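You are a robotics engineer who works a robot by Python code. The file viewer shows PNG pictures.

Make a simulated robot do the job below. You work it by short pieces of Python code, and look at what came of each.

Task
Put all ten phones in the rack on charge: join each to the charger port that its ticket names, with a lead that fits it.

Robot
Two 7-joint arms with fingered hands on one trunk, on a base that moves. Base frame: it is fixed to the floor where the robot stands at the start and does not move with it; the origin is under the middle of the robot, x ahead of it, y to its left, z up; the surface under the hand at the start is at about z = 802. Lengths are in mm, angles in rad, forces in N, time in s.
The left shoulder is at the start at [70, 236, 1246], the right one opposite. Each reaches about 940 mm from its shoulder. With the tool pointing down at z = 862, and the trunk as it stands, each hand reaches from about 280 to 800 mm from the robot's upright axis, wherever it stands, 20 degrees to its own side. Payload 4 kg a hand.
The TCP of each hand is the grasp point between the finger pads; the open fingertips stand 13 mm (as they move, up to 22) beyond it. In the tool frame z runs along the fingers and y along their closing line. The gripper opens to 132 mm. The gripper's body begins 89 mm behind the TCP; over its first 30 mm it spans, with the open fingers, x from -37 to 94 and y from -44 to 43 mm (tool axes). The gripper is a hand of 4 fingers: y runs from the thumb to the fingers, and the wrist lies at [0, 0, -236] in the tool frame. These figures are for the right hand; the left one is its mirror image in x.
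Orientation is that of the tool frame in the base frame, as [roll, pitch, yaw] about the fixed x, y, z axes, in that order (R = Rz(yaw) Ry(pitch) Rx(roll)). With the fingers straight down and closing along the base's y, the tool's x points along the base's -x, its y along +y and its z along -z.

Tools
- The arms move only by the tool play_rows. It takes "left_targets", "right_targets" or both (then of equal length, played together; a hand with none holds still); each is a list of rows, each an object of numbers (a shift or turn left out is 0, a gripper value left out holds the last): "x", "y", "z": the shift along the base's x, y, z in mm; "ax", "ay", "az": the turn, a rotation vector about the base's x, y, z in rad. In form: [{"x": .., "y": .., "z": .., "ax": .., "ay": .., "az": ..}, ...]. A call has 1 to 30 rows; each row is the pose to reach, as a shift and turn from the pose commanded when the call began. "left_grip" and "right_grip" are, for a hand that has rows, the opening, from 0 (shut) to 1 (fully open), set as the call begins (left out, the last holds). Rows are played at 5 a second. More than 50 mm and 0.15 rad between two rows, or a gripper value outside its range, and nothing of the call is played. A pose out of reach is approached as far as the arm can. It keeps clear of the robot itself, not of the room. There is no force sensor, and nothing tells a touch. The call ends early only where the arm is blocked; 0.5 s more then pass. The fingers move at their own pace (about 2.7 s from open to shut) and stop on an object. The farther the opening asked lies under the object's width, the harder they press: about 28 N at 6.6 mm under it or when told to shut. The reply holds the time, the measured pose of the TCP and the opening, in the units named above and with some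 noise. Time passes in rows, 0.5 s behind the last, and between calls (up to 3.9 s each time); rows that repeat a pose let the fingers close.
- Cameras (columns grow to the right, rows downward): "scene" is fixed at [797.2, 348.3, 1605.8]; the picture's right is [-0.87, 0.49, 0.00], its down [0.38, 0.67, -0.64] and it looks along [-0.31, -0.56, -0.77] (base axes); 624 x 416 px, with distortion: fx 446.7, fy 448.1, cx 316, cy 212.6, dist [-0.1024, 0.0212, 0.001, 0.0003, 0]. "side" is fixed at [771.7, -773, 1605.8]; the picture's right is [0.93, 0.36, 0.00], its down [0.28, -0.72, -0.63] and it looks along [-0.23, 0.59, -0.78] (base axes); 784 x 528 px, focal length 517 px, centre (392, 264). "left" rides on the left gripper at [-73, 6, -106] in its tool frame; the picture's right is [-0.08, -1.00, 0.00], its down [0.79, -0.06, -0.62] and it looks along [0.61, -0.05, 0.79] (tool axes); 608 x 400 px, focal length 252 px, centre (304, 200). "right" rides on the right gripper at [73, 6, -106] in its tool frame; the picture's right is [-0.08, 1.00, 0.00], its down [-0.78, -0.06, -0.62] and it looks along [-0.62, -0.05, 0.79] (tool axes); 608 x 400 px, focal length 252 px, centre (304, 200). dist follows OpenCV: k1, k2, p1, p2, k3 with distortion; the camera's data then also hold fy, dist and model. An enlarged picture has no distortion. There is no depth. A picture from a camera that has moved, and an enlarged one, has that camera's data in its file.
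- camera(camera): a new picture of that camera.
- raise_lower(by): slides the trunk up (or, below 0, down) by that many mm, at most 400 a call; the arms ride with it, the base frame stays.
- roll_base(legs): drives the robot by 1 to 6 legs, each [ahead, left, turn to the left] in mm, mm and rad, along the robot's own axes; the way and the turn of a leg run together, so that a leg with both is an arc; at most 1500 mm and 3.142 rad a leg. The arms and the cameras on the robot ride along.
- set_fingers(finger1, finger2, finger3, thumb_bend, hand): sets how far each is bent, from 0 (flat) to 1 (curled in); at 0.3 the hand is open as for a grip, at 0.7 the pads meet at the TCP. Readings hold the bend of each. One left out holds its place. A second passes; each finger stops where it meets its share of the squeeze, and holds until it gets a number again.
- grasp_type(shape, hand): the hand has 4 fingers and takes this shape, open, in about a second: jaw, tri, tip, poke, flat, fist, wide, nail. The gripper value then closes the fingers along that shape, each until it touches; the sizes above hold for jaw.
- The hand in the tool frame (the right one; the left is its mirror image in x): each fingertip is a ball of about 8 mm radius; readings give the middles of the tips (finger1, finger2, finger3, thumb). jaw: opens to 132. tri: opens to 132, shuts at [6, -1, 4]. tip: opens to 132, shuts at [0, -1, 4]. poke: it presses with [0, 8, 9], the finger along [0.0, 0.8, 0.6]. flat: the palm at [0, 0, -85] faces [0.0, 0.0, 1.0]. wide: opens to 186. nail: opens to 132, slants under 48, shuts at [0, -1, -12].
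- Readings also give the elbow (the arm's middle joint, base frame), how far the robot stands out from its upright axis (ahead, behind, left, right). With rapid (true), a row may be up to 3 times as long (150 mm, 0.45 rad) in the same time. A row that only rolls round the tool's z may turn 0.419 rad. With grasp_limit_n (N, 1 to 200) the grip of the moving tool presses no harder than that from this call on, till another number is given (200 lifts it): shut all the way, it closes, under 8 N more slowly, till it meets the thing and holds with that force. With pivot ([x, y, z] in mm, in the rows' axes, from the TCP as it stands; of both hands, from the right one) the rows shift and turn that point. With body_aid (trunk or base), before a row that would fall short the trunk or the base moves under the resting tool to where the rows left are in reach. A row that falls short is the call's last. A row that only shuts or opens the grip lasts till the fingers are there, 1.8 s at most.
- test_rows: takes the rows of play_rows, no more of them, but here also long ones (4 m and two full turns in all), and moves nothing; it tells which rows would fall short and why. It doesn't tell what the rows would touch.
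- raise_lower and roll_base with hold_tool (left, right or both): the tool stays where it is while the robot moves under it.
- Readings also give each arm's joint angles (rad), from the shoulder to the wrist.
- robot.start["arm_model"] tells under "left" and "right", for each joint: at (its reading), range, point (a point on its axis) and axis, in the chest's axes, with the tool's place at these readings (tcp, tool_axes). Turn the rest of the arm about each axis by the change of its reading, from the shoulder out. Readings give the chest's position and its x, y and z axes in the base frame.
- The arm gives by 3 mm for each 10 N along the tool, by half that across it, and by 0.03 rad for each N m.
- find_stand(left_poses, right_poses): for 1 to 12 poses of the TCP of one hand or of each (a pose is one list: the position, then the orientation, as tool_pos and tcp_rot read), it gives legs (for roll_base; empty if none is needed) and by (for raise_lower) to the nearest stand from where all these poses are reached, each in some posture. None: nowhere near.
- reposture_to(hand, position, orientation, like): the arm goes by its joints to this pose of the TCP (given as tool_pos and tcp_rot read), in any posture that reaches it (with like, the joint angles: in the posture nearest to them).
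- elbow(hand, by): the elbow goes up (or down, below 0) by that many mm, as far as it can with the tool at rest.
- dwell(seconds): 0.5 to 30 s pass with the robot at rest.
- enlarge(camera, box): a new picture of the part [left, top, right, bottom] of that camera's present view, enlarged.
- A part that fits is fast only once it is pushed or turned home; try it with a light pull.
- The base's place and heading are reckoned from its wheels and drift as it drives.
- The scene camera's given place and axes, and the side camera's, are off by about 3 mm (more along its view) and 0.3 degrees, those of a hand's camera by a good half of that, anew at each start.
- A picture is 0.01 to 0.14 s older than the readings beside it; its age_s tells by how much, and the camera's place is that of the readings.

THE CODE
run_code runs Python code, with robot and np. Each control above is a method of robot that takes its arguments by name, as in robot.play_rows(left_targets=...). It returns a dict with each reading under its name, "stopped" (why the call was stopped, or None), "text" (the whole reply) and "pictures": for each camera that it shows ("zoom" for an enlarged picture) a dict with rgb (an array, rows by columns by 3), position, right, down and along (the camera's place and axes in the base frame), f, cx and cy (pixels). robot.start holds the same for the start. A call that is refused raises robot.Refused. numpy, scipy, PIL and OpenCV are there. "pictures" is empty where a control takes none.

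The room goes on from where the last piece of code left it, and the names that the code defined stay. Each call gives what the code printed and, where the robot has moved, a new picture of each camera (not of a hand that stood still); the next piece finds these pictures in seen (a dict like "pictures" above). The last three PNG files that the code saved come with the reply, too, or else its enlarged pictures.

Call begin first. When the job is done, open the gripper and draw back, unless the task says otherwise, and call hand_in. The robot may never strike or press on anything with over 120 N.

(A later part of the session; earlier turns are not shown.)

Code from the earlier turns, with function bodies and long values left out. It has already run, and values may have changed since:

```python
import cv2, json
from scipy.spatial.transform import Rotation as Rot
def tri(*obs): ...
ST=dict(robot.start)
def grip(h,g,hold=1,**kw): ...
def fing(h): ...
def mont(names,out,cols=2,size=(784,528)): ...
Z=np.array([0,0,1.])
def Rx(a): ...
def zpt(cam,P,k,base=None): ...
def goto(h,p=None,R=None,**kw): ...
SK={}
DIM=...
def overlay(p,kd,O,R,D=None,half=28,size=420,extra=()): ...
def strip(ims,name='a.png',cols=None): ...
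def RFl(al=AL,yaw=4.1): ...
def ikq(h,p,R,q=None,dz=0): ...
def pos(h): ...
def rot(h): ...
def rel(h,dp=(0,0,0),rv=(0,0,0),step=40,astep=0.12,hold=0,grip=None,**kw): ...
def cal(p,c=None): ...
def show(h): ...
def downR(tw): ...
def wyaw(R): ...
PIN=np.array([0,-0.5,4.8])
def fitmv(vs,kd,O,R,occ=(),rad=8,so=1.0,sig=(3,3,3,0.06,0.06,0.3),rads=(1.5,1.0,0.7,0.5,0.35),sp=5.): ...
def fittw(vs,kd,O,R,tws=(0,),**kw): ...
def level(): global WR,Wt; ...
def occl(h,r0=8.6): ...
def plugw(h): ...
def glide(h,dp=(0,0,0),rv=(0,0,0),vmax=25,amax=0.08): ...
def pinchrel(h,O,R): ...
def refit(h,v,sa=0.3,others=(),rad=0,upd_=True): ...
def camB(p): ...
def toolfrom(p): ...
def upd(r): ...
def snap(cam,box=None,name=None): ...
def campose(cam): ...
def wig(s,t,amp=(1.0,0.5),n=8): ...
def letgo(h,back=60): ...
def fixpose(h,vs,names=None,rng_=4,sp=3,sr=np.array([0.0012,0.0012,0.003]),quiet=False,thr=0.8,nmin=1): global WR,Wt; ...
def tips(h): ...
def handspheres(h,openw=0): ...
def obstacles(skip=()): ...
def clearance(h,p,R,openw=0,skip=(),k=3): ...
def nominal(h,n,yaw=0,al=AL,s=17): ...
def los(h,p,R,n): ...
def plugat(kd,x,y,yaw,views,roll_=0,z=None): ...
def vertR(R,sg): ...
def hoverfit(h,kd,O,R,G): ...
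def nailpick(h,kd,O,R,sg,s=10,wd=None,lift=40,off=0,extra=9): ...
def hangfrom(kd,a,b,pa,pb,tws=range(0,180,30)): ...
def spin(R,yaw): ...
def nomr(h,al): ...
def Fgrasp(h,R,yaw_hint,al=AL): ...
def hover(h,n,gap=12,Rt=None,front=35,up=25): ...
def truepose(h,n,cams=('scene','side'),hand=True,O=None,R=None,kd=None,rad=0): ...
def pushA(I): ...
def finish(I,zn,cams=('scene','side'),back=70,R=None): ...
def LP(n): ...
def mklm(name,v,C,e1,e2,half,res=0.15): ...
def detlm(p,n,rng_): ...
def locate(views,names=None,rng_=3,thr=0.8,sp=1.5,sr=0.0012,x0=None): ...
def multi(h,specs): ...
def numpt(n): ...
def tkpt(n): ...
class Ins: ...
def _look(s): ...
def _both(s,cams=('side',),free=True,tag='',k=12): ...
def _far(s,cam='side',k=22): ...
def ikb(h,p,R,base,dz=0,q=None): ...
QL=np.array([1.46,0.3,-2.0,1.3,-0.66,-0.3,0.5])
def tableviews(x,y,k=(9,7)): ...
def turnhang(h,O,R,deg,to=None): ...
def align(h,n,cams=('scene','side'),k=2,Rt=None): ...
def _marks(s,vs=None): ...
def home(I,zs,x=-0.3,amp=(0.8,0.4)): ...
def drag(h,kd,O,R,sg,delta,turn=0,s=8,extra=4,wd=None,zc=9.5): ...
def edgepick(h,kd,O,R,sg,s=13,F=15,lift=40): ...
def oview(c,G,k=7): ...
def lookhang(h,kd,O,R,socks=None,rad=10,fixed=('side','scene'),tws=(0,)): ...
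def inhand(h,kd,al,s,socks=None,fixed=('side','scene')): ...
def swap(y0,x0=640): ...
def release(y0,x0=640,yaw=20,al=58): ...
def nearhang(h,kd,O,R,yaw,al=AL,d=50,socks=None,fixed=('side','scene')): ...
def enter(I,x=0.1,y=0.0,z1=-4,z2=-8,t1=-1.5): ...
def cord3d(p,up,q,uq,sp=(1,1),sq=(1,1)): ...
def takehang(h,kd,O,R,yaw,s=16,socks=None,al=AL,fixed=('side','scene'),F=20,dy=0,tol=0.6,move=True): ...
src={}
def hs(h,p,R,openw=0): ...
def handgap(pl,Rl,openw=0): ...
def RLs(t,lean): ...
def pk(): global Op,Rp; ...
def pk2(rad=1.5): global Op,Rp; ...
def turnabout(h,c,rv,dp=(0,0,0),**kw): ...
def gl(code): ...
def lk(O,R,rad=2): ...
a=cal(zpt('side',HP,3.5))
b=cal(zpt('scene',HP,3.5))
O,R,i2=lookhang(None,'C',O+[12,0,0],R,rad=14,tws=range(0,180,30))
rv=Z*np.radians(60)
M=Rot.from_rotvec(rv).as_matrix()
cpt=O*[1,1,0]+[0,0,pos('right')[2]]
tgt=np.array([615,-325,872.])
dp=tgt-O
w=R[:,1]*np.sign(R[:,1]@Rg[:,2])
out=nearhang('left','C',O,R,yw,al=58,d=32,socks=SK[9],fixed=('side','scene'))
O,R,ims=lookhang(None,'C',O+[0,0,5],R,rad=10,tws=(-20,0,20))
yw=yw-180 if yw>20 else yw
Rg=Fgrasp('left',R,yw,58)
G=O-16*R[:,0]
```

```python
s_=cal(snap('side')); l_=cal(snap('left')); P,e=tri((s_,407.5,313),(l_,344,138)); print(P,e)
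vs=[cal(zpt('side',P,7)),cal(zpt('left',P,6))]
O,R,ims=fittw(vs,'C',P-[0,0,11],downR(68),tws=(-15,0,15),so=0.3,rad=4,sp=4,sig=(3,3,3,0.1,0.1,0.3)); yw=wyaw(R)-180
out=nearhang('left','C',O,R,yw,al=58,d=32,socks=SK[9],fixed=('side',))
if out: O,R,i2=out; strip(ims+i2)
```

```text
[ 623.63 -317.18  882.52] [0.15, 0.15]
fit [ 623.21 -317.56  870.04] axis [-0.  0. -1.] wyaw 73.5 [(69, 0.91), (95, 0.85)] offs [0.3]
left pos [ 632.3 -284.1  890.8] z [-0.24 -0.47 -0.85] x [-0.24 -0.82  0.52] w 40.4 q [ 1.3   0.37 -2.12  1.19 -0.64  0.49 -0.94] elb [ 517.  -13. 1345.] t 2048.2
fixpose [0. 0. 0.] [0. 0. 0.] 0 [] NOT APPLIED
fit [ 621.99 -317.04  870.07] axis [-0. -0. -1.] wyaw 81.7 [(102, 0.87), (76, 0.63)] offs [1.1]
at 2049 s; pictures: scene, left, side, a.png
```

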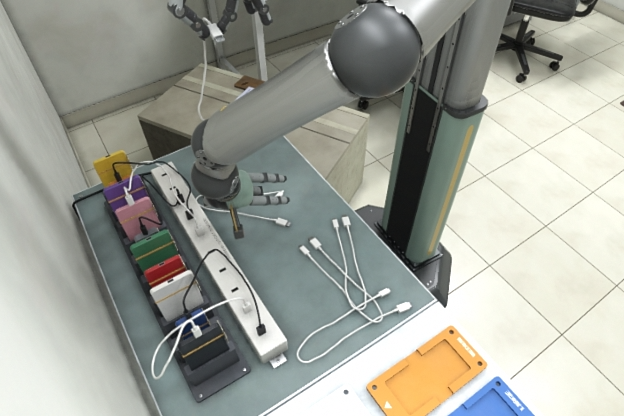

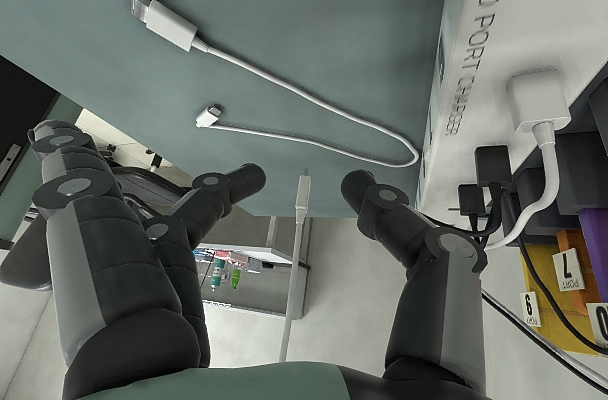

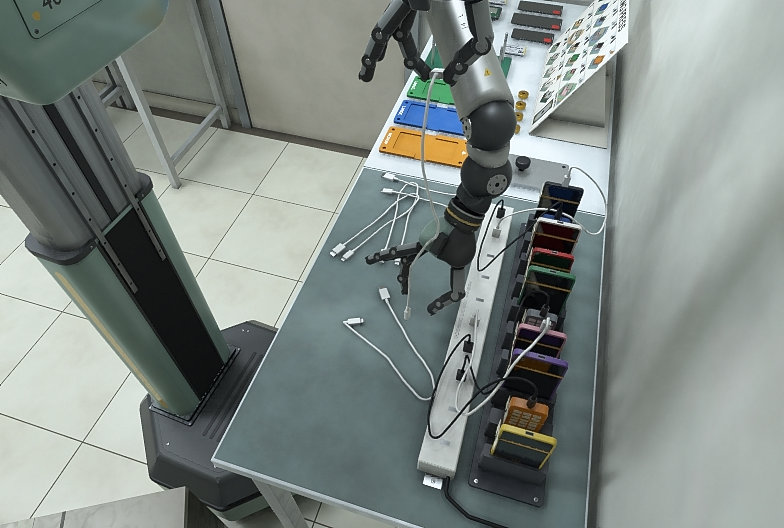

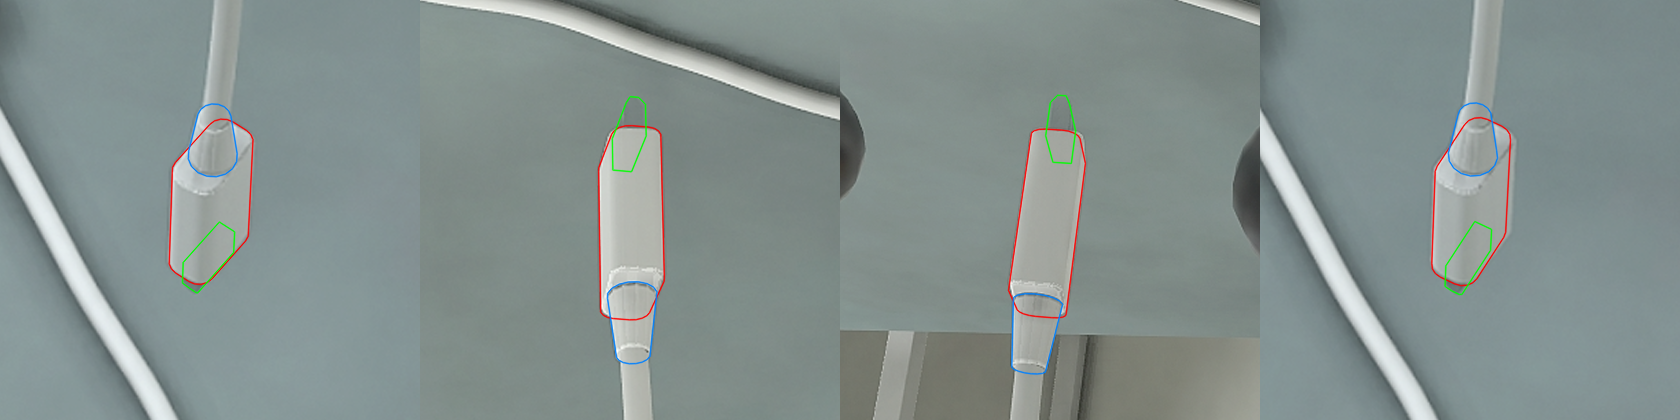

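```python
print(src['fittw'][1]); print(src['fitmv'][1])
def look2(h,kd,O,R,socks=None,fixed=('side',),rad=4,tw=0.04,so=0.5):
    G=O-12*R[:,0]; w=multi(h,[(G,3.6)]+([(socks,2.0)] if socks is not None else []))
    if socks is not None: fixpose(h,w[1:],rng_=6,sr=np.array([0.001,0.001,0.0012]),quiet=True)
    vs=[cal(w[0])]+[oview(c,G,7) for c in fixed]
    O2,R2,q,of=fitmv(vs,kd,O,R,occ=occl(h),rad=rad,so=so,sp=10,sig=(3,3,3,0.06,0.06,tw))
    print(' fit',O2.round(1),R2[:,0].round(2),round(wyaw(R2),1),q)
    return O2,R2,q,[overlay(x,kd,O2,R2,size=300) for x in vs]
def take2(h,kd,O,R,yaw,s=16,socks=None,al=58,fixed=('side',),F=20,dy=0,tol=0.7,move=True,qmin=0.5):
    Rg=Fgrasp(h,R,yaw,al); G=O-s*R[:,0]; hz=Rg[:,2]*[1,1,0]; sg=np.sign(hz@R[:,1]); T=DIM[kd]['T']; Rk=R.copy()
    if move:
        r=goto(h,G+dy*sg*R[:,1]-Rg@PIN,Rg,step=10,astep=0.05,hold=2,grip=0.2)
        if not r['ok']: return None
    upd(robot.dwell(seconds=1)); stage=0; log=[]
    for i in range(8):
        O,R,q,ims=look2(h,kd,O,R,socks,fixed,rad=4 if stage==0 else 2)
        wv=Rk[:,1]-R[:,0]*(Rk[:,1]@R[:,0]); wv/=np.linalg.norm(wv); Rn=np.c_[R[:,0],wv,np.cross(R[:,0],wv)]
        e=pinchrel(h,O,Rn)+[s,-dy*sg,0]; print(' pinch error',stage,e*[1,sg,1]); R=Rn
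        if q[0][1]<qmin or max(x[1] for x in q[1:])<0.35: print('poor fit'); strip(ims); return None
        if stage==0 and abs(e[0])<2 and abs(e[1])<1.5 and abs(e[2])<1.0:
            stage=1; log+=ims[:2]; grip(h,(T+5)/132,hold=6,grasp_limit_n=4); fing(h); continue
        if stage==1 and abs(e[0])<2 and abs(e[1])<tol+0.15*i and abs(e[2])<1.5: break
        if np.abs(e).max()>7 or i==7: print('too far off'); strip(ims); return None
        rel(h,-R@e*0.8,hold=3)
    grip(h,0.0,hold=6,grasp_limit_n=4); fing(h); ims=ims[:2]+inhand(h,kd,al,s-e[0],socks=socks,fixed=fixed)[:1]
    Tp=np.array(ST[h+'_fingertips']); gap=np.linalg.norm(Tp[1]-Tp[3]); print(' tip gap',gap.round(1))
    if gap<16.3: print('LOST'); strip([cv2.resize(x,(300,300)) for x in ims]); return None
    grip(h,0.0,hold=3,grasp_limit_n=10); grip(h,0.0,hold=3,grasp_limit_n=F); upd(robot.set_fingers(finger1=0.0,finger3=0.0,hand=h)); fing(h)
    i2=inhand(h,kd,al,s-e[0],socks=socks,fixed=fixed); level()
    strip([cv2.resize(x,(300,300)) for x in ims+i2]); return True
R=downR(72.5)
ok=take2('left','C',O,R,-107.5,s=16,fixed=('side',),dy=0.6); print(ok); fing('right')
```

```text
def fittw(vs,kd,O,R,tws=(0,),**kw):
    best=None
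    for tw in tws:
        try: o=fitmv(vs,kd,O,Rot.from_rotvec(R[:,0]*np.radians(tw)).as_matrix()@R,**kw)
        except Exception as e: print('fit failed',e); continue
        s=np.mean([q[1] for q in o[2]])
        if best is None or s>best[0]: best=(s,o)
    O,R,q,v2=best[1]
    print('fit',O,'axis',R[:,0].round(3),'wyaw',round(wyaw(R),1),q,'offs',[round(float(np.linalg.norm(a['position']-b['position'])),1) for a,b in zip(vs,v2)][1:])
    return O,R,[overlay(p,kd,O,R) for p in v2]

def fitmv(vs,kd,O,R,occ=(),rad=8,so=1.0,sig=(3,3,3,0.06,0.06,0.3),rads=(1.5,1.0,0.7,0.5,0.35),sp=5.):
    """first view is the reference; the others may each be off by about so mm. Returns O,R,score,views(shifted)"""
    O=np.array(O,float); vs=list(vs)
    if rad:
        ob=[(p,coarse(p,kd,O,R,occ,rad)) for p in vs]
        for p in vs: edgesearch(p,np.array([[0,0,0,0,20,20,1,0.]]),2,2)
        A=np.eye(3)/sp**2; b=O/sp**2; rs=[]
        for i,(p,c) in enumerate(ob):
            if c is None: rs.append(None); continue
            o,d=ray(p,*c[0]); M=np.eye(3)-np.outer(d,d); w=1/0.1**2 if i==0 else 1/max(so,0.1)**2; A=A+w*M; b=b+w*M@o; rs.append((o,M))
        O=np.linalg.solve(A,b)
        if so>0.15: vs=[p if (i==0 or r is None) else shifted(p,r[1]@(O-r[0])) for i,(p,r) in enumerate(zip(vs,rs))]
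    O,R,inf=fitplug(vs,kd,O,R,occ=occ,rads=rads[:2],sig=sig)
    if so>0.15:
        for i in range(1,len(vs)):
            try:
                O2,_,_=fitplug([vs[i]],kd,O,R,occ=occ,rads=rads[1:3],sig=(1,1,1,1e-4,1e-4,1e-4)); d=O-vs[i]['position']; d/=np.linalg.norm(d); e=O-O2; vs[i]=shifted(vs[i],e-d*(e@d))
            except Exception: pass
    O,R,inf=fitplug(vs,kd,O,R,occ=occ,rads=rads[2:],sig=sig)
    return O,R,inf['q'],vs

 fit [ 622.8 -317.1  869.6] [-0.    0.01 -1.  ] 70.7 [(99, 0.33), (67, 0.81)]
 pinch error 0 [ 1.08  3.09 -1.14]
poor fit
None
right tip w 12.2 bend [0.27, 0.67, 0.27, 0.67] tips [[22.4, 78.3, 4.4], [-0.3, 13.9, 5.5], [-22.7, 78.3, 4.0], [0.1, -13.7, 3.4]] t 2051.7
at 2052 s; pictures: scene, left, side, a.png
```

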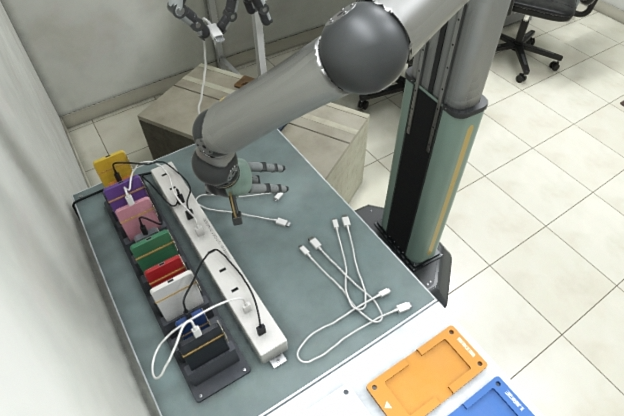

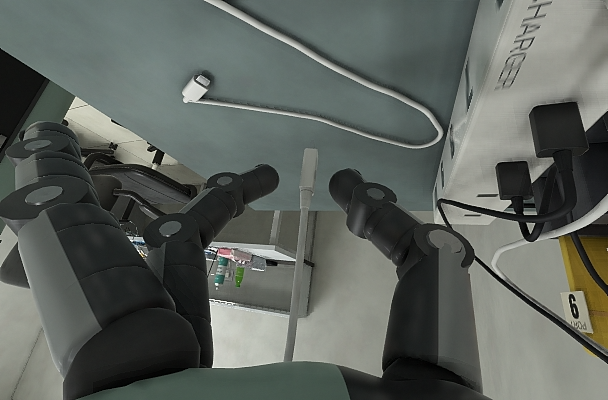

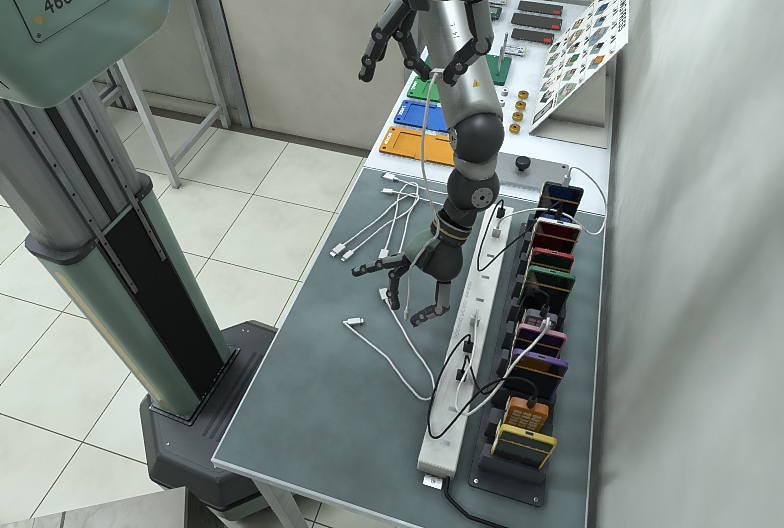

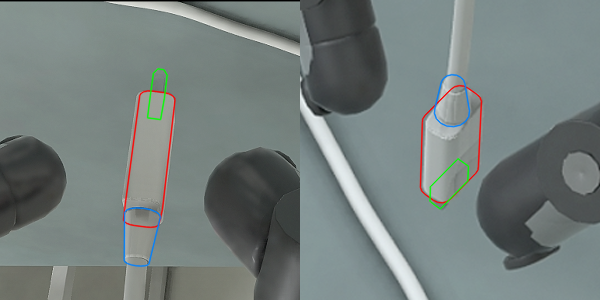

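```python
G=O-12*R[:,0]; vs=[cal(zpt('left',G,3.6)),cal(zpt('side',G,9))]
D0=dict(DIM['C'])
for T_,rc_ in ((6.6,2.2),(7.0,2.2),(7.0,1.5),(7.4,2.2),(7.8,2.2)):
    DIM['C'].update(T=T_,rc=rc_)
    O2,R2,q,_=fitmv(vs,'C',O,R,occ=occl('left'),rad=3,so=0.5,sp=10,sig=(3,3,3,0.06,0.06,0.1)); print(T_,rc_,O2,round(wyaw(R2),1),q)
DIM['C'].update(D0); mont(vs,'a.png')
```

```text
6.6 2.2 [ 622.93 -316.83  869.65] 71.7 [(97, 0.33), (67, 0.84)]
7.0 2.2 [ 622.8  -317.18  869.58] 78.2 [(104, 0.88), (73, 0.71)]
7.0 1.5 [ 622.89 -317.07  870.  ] 77.5 [(103, 0.86), (69, 0.58)]
7.4 2.2 [ 622.93 -316.81  869.69] 75.6 [(105, 0.84), (75, 0.63)]
7.8 2.2 [ 622.96 -316.92  869.75] 74.0 [(107, 0.81), (76, 0.42)]
at 2052 s; pictures: a.png
```

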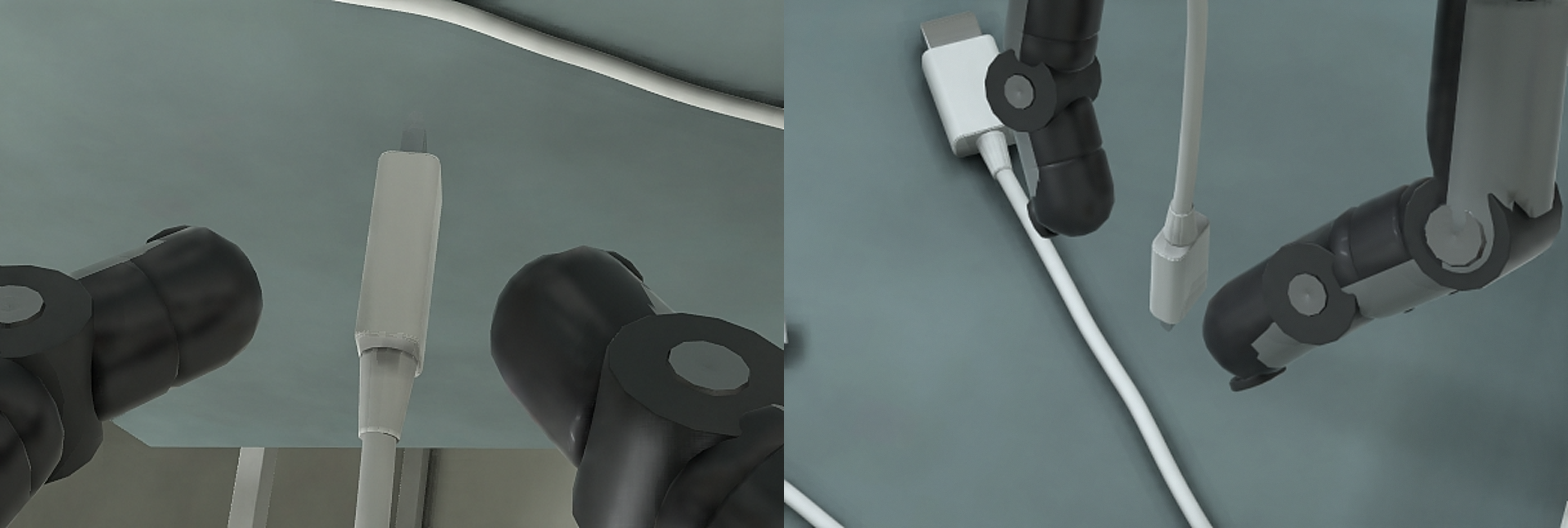

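```python
DIM['C']['T']=7.0
O=np.array([622.9,-317,869.6]); R=downR(73)
ok=take2('left','C',O,R,-107.5,s=16,fixed=('side',),dy=0.4,move=False,qmin=0.3); print(ok); fing('right')
```

```text
fit [ 622.9 -316.9  869.6] [-0.  0. -1.] 78.2 [(101, 0.91), (75, 0.61)]
 pinch error 0 [ 1.04  3.64 -1.22]
 fit [ 622.2 -316.8  869.5] [ 0.    0.01 -1.  ] 78.1 [(101, 0.88), (74, 0.69)]
 pinch error 0 [ 0.26 -0.25  0.01]
left tip w 11.8 bend [0.02, 0.67, 0.02, 0.67] tips [[-22.7, 102.0, -11.9], [-0.1, 12.2, 5.6], [23.3, 99.1, -9.4], [-0.4, -15.8, 3.6]] t 2055.8
 fit [ 622.3 -316.8  869.4] [ 0.    0.01 -1.  ] 77.5 [(102, 0.83), (60, 0.78)]
 pinch error 1 [ 0.19 -0.17  0.01]
left tip w 0.2 bend [0.16, 0.71, 0.16, 0.7] tips [[-22.9, 88.2, -1.0], [0.1, 7.1, 4.7], [23.0, 88.3, -1.8], [-0.4, -8.0, 3.6]] t 2057.9
fit [ 622.21 -314.84  870.13] axis [ 0.03 -0.02 -1.  ] wyaw 71.9 [(61, 0.79), (34, 0.71)] offs [0.4]
 pinch at [-15.05   2.3   -1.16] in tool [-9.86 -0.93 16.45] [-0.52 -0.11  0.85] [-0.03  0.99  0.11]
 tip gap 15.1
LOST
None
right tip w 11.6 bend [0.27, 0.67, 0.27, 0.67] tips [[22.4, 78.3, 4.4], [0.1, 13.0, 4.9], [-22.7, 78.3, 4.0], [0.1, -15.4, 3.4]] t 2057.9
at 2058 s; pictures: scene, left, side, a.png
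```

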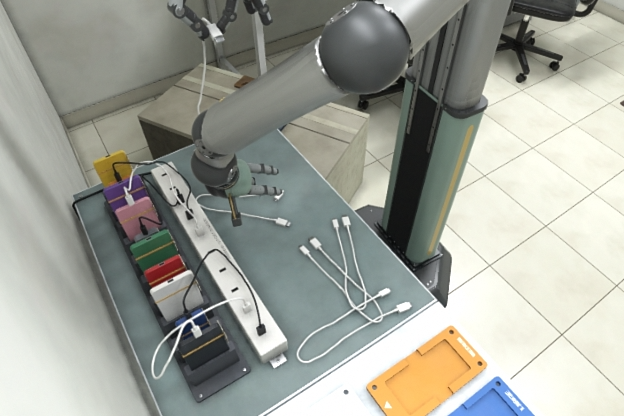

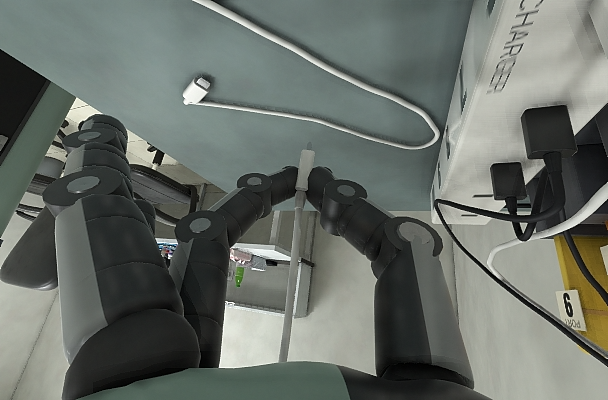

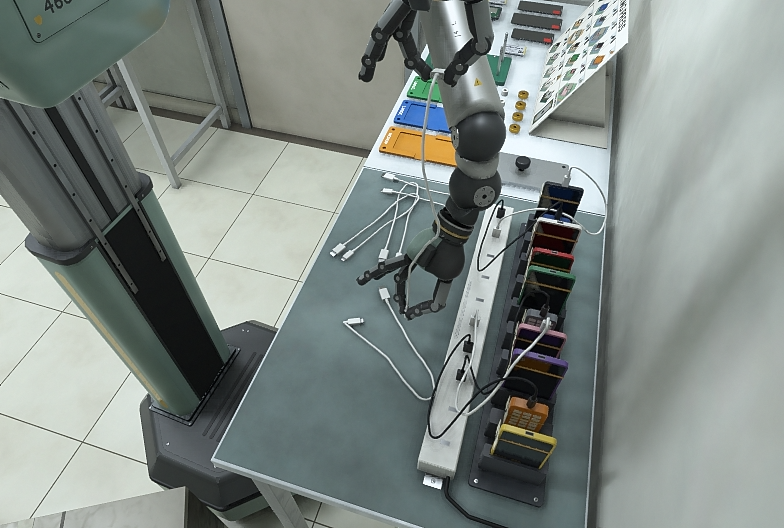

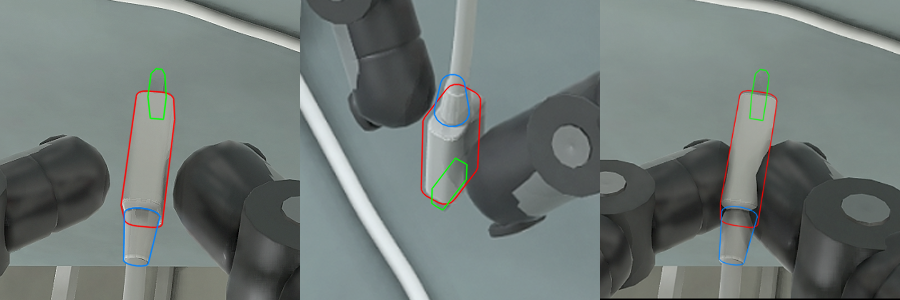

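```python
for i in range(3): grip('left',0.0,hold=2,grasp_limit_n=4); fing('left')
ims=inhand('left','C',58,15,fixed=('side',)); strip(ims+[cv2.resize(zpt('side',plugw('left')[0]+[0,0,14],16)['rgb'][:,128:656],ims[0].shape[1::-1])])
```

```text
left tip w 0.2 bend [0.16, 0.71, 0.18, 0.7] tips [[-22.9, 88.2, -1.0], [0.1, 7.1, 4.7], [23.1, 86.8, 0.5], [-0.4, -8.0, 3.6]] t 2058.4
left tip w 0.2 bend [0.16, 0.71, 0.18, 0.7] tips [[-22.9, 88.2, -1.0], [0.1, 7.1, 4.7], [23.1, 86.8, 0.5], [-0.4, -8.0, 3.6]] t 2058.9
left tip w 0.2 bend [0.16, 0.71, 0.18, 0.7] tips [[-22.9, 88.2, -1.0], [0.1, 7.1, 4.7], [23.1, 86.8, 0.5], [-0.4, -8.0, 3.6]] t 2059.4
fit [ 622.1  -315.12  870.38] axis [ 0.03 -0.02 -1.  ] wyaw 71.9 [(59, 0.93), (34, 0.79)] offs [0.7]
 pinch at [-14.81   1.95  -1.18] in tool [-9.47 -0.91 16.4 ] [-0.53 -0.11  0.84] [-0.03  0.99  0.11]
at 2059 s; pictures: scene, side, a.png
```

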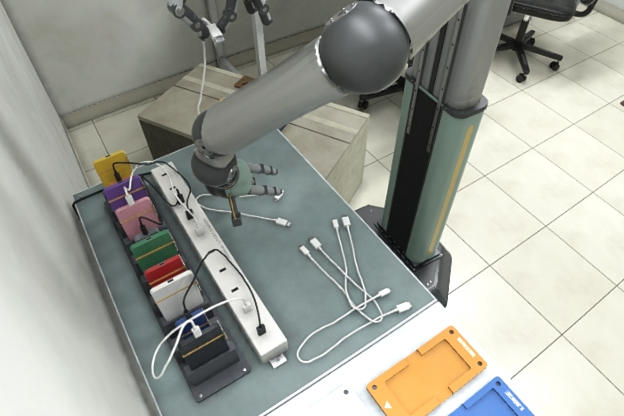

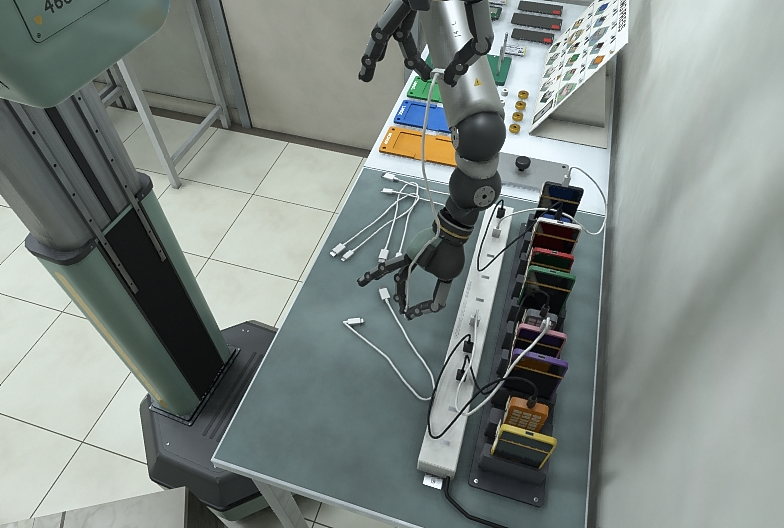

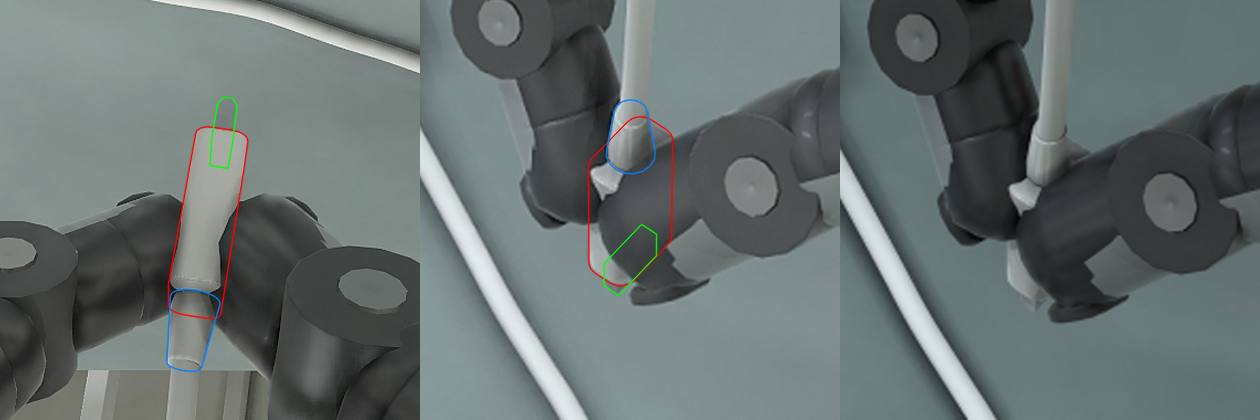

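```python
grip('left',13/132,hold=6,grasp_limit_n=4); hz=rot('left')[:,2]*[1,1,0]; wv=R[:,1]*np.sign(hz@R[:,1])
rel('left',-2.3*wv,hold=3); upd(robot.dwell(seconds=1))
O,R,q,ims=look2('left','C',np.array([622.3,-316.5,869.6]),downR(73),None,('side',),rad=3); print(pinchrel('left',O,R),np.sign(hz@R[:,1]))
grip('left',0.0,hold=6,grasp_limit_n=4); fing('left')
i2=inhand('left','C',58,15.5,fixed=('side',)); strip([cv2.resize(x,(420,420)) for x in ims+i2])
```

```text
fit [ 623.2 -316.4  867.5] [ 0.01 -0.03 -1.  ] 73.5 [(100, 0.32), (56, 0.3)]
[-18.28   0.56   0.3 ] -1.0
left tip w 2.0 bend [0.17, 0.69, 0.18, 0.69] tips [[-22.9, 88.1, -1.1], [0.5, 9.5, 5.8], [22.9, 86.6, -1.3], [0.7, -12.2, 3.0]] t 2067.0
fit [ 623.69 -312.07  870.1 ] axis [ 0.   -0.01 -1.  ] wyaw 76.8 [(89, 0.89), (40, 0.68)] offs [1.0]
 pinch at [-15.64   3.33  -0.59] in tool [-11.02  -0.84  16.39] [-0.53 -0.08  0.85] [0.06 0.99 0.13]
at 2067 s; pictures: scene, side, a.png
```

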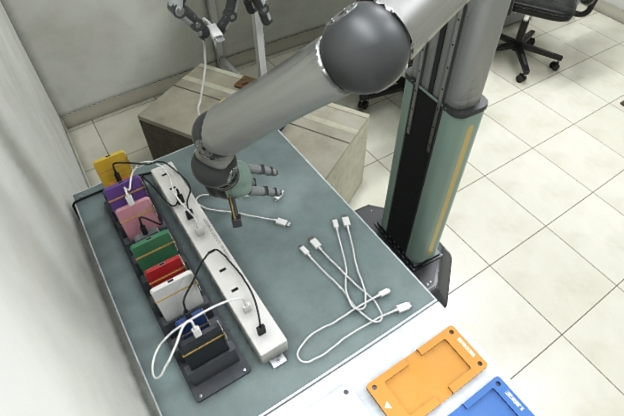

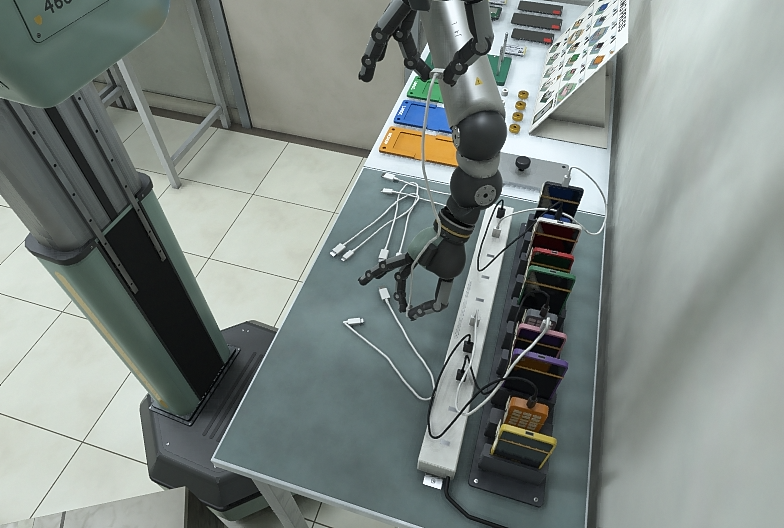

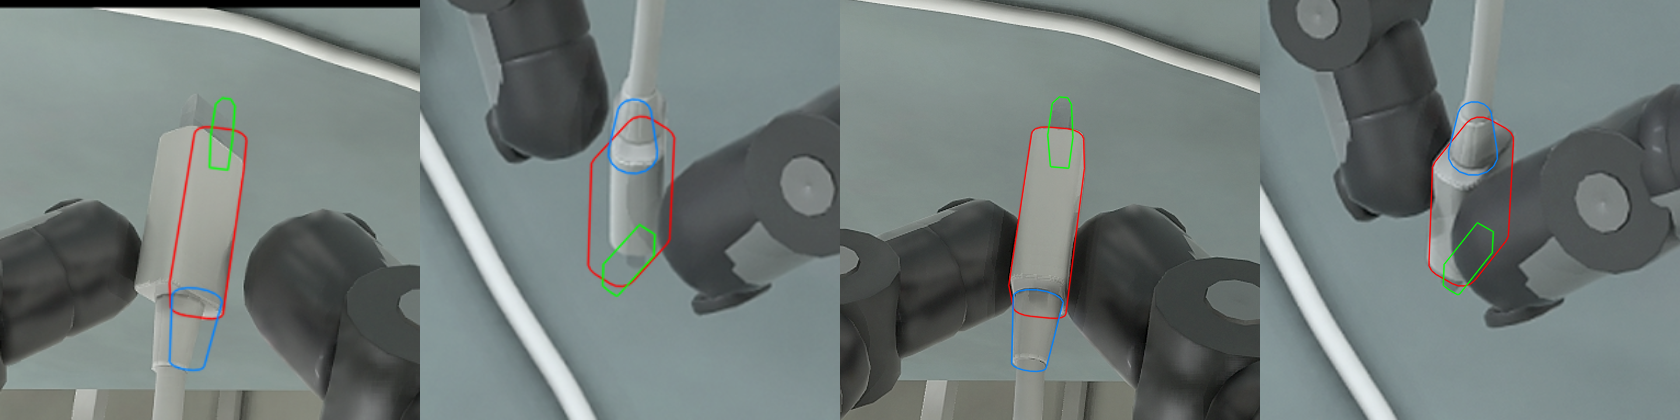

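```python
ims=[]
for F_ in (4,10,20):
    grip('left',0.0,hold=5,grasp_limit_n=F_); fing('left'); ims+=inhand('left','C',58,15.5,fixed=('side',))
strip(ims,cols=2)
```

```text
left tip w 2.0 bend [0.18, 0.69, 0.17, 0.69] tips [[-23.7, 87.6, -0.7], [-0.2, 9.2, 4.7], [22.9, 86.6, -1.3], [0.7, -12.2, 3.0]] t 2068.1
fit [ 623.76 -311.81  870.35] axis [-0.01 -0.01 -1.  ] wyaw 76.4 [(78, 0.86), (38, 0.74)] offs [0.7]
 pinch at [-15.42   3.68  -0.45] in tool [-11.15  -0.8   16.08] [-0.52 -0.08  0.85] [0.06 0.99 0.12]
left tip w 2.3 bend [0.26, 0.7, 0.26, 0.69] tips [[-23.0, 76.8, 3.2], [-0.8, 7.9, 4.8], [23.3, 77.8, 3.6], [0.1, -11.4, 2.8]] t 2069.2
fit [ 623.7  -311.53  870.7 ] axis [ 0.01 -0.01 -1.  ] wyaw 75.8 [(69, 0.88), (38, 0.68)] offs [0.8]
 pinch at [-15.02   3.88  -0.81] in tool [-11.15  -0.62  15.62] [-0.52 -0.09  0.85] [0.04 0.99 0.13]
left tip w 2.3 bend [0.26, 0.7, 0.26, 0.69] tips [[-23.0, 76.8, 3.2], [-0.8, 7.9, 4.8], [23.3, 77.8, 3.6], [0.1, -10.1, 3.2]] t 2070.3
fit [ 623.89 -311.13  871.25] axis [ 0.02 -0.03 -1.  ] wyaw 76.4 [(65, 0.86), (36, 0.75)] offs [0.5]
 pinch at [-14.43   4.58  -0.92] in tool [-11.25  -0.61  14.96] [-0.51 -0.11  0.85] [0.04 0.99 0.15]
at 2070 s; pictures: scene, side, a.png
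```

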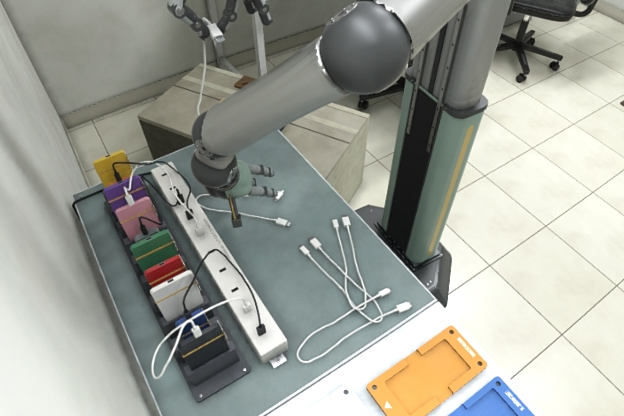

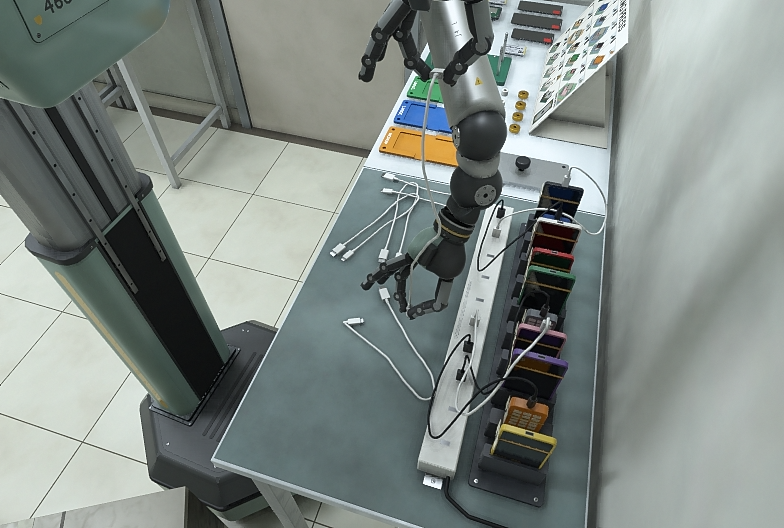

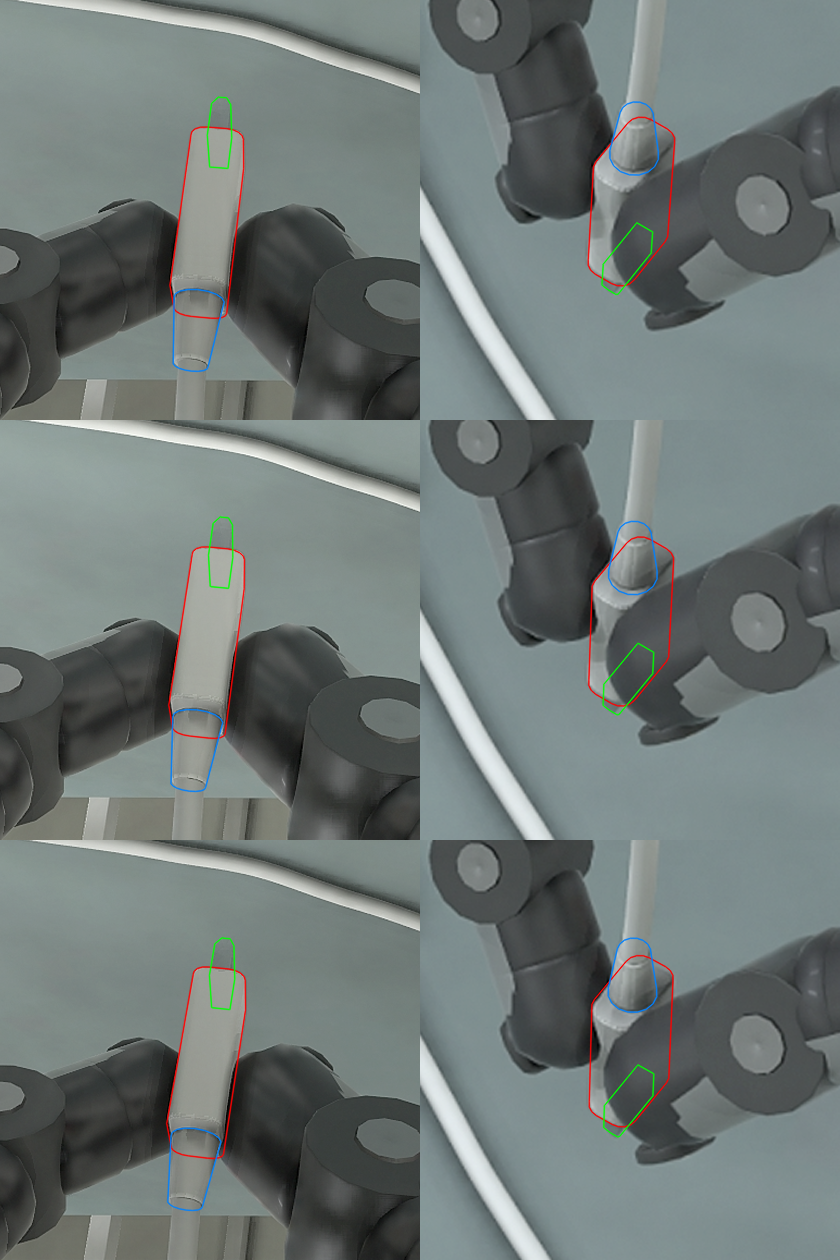

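```python
grip('left',0.0,hold=3,grasp_limit_n=4); grip('left',15/132,hold=6,grasp_limit_n=4); upd(robot.dwell(seconds=2))
G=np.array([622.6,-315,881.]); vs=[cal(zpt('left',G,3.6)),cal(zpt('side',G,7))]
O,R,ims=fittw(vs,'C',np.array([622.6,-315,870.]),downR(75),tws=(-30,-15,0,15,30),so=0.5,rad=4,sp=10,occ=occl('left'),sig=(3,3,3,0.06,0.06,0.2))
print(pinchrel('left',O,R),R[:,1]@hz); strip(ims)
```

```text
fit [ 623.99 -313.22  870.92] axis [ 0.01 -0.01 -1.  ] wyaw -62.8 [(108, 0.69), (62, 0.53)] offs [3.4]
[-14.83  -1.75  -1.38] -0.31297272000670107
at 2077 s; pictures: scene, left, side, a.png
```

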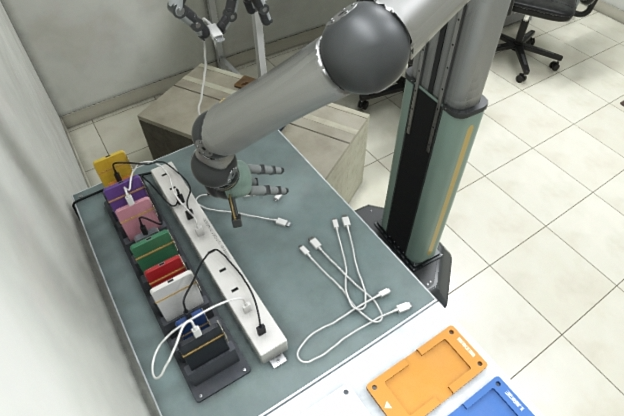

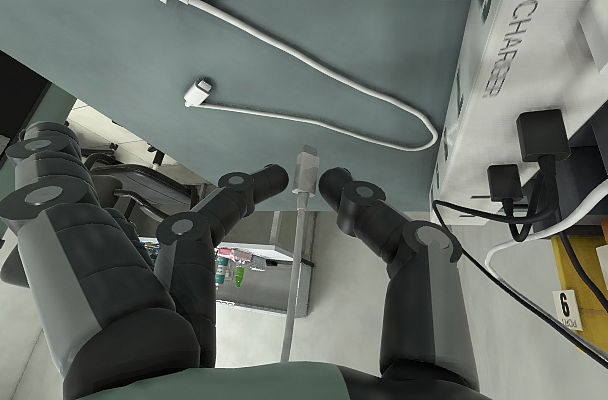

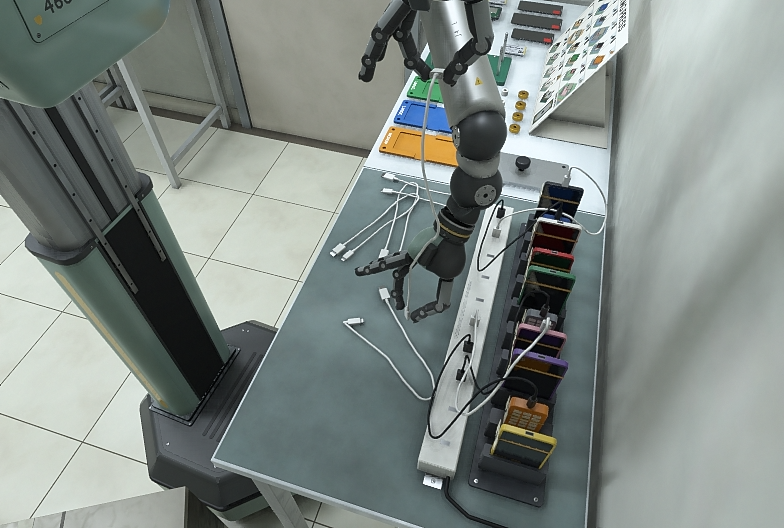

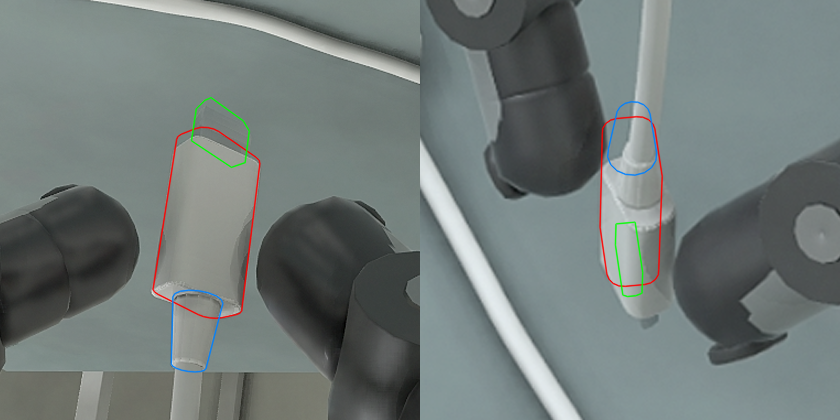

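```python
grip('left',0.3,hold=5,grasp_limit_n=200); rel('left',-wv*60+[0,0,10],step=12); upd(robot.dwell(seconds=2))
G=np.array([623,-317,881.]); vs=[cal(zpt('left',G,4.5)),cal(zpt('side',G,7))]
O,R,ims=fittw(vs,'C',np.array([623,-317,870.]),downR(-50),tws=(-30,-15,0,15,30),so=0.3,rad=6,sp=10,occ=occl('left'),sig=(3,3,3,0.06,0.06,0.2))
yw=wyaw(R)
out=nearhang('left','C',O,R,yw,al=58,d=30,socks=SK[9],fixed=('side',))
if out: O2,R2,i2=out; strip(ims+i2)
```

```text
fit [ 622.52 -316.26  869.92] axis [ 0.01  0.01 -1.  ] wyaw -45.8 [(115, 0.83), (74, 0.91)] offs [0.5]
left pos [ 600.6 -293.2  888.8] z [ 0.31 -0.43 -0.85] x [ 0.59 -0.62  0.52] w 38.4 q [ 1.06  0.68 -1.92  1.79 -0.34 -0.47 -0.13] elb [ 450.   77. 1300.] t 2085.9
fit [ 622.41 -316.18  868.61] axis [ 0.01  0.02 -1.  ] wyaw -46.5 [(103, 0.83), (74, 0.91)] offs [0.5]
at 2087 s; pictures: scene, left, side, a.png
```

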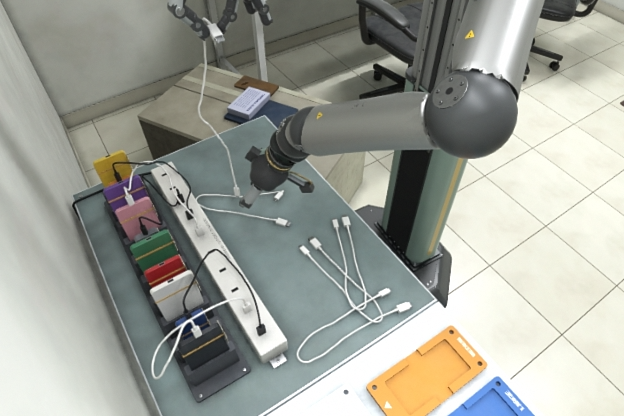

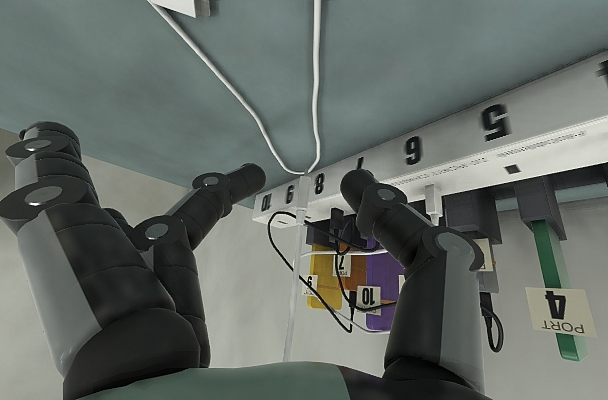

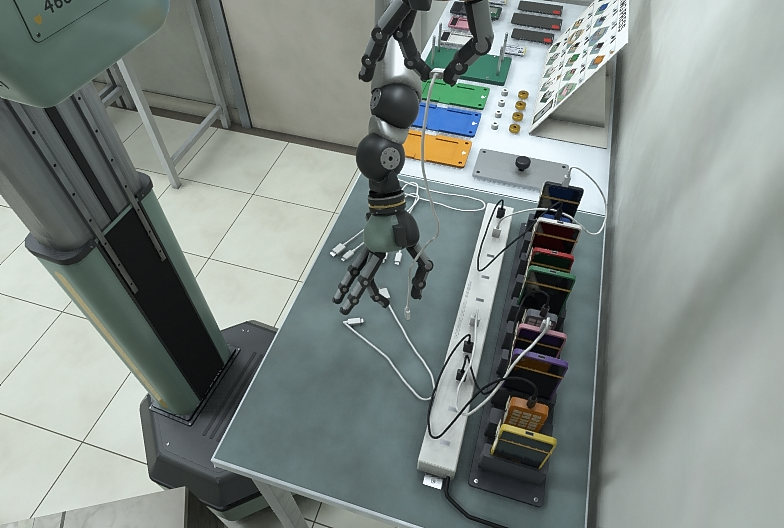

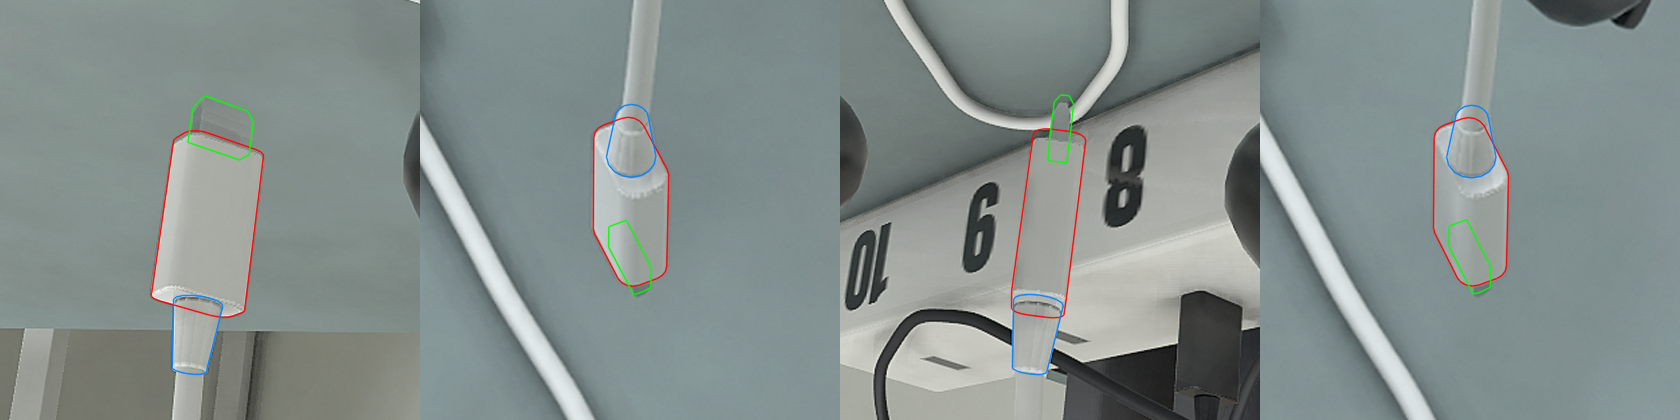

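```python
ok=take2('left','C',O,R,-46,s=16,socks=SK[5],fixed=('side',),dy=-0.2,qmin=0.35); print(ok); fing('right')
```

```text
fit [ 623.5 -316.3  869.6] [ 0.01  0.01 -1.  ] -47.3 [(101, 0.94), (74, 0.74)]
 pinch error 0 [-0.45  0.62  0.72]
left tip w 11.9 bend [0.03, 0.67, 0.0, 0.67] tips [[-22.7, 98.9, -7.9], [0.2, 13.9, 5.0], [23.0, 102.8, -11.9], [1.0, -15.7, 4.5]] t 2091.4
 fit [ 623.4 -316.4  869.2] [-0.01  0.03 -1.  ] -48.4 [(104, 0.93), (71, 0.63)]
 pinch error 1 [-0.93  0.17  0.6 ]
left tip w 0.0 bend [0.13, 0.7, 0.16, 0.7] tips [[-22.4, 89.7, -2.4], [0.3, 6.7, 5.3], [22.5, 88.9, -2.3], [0.2, -7.9, 2.8]] t 2093.7
fit [ 620.39 -316.55  870.55] axis [ 0.01  0.04 -1.  ] wyaw -44.0 [(58, 0.59), (29, 0.66)] offs [0.7]
 pinch at [-16.11   1.34  -1.11] in tool [-9.8  -0.84 17.7 ] [-0.54 -0.1   0.84] [0.02 0.99 0.12]
 tip gap 14.8
LOST
None
right tip w 10.8 bend [0.27, 0.67, 0.27, 0.67] tips [[22.4, 78.3, 4.4], [0.5, 13.1, 4.9], [-22.7, 78.3, 4.0], [1.0, -15.5, 3.8]] t 2093.7
at 2095 s; pictures: scene, left, side, a.png
```

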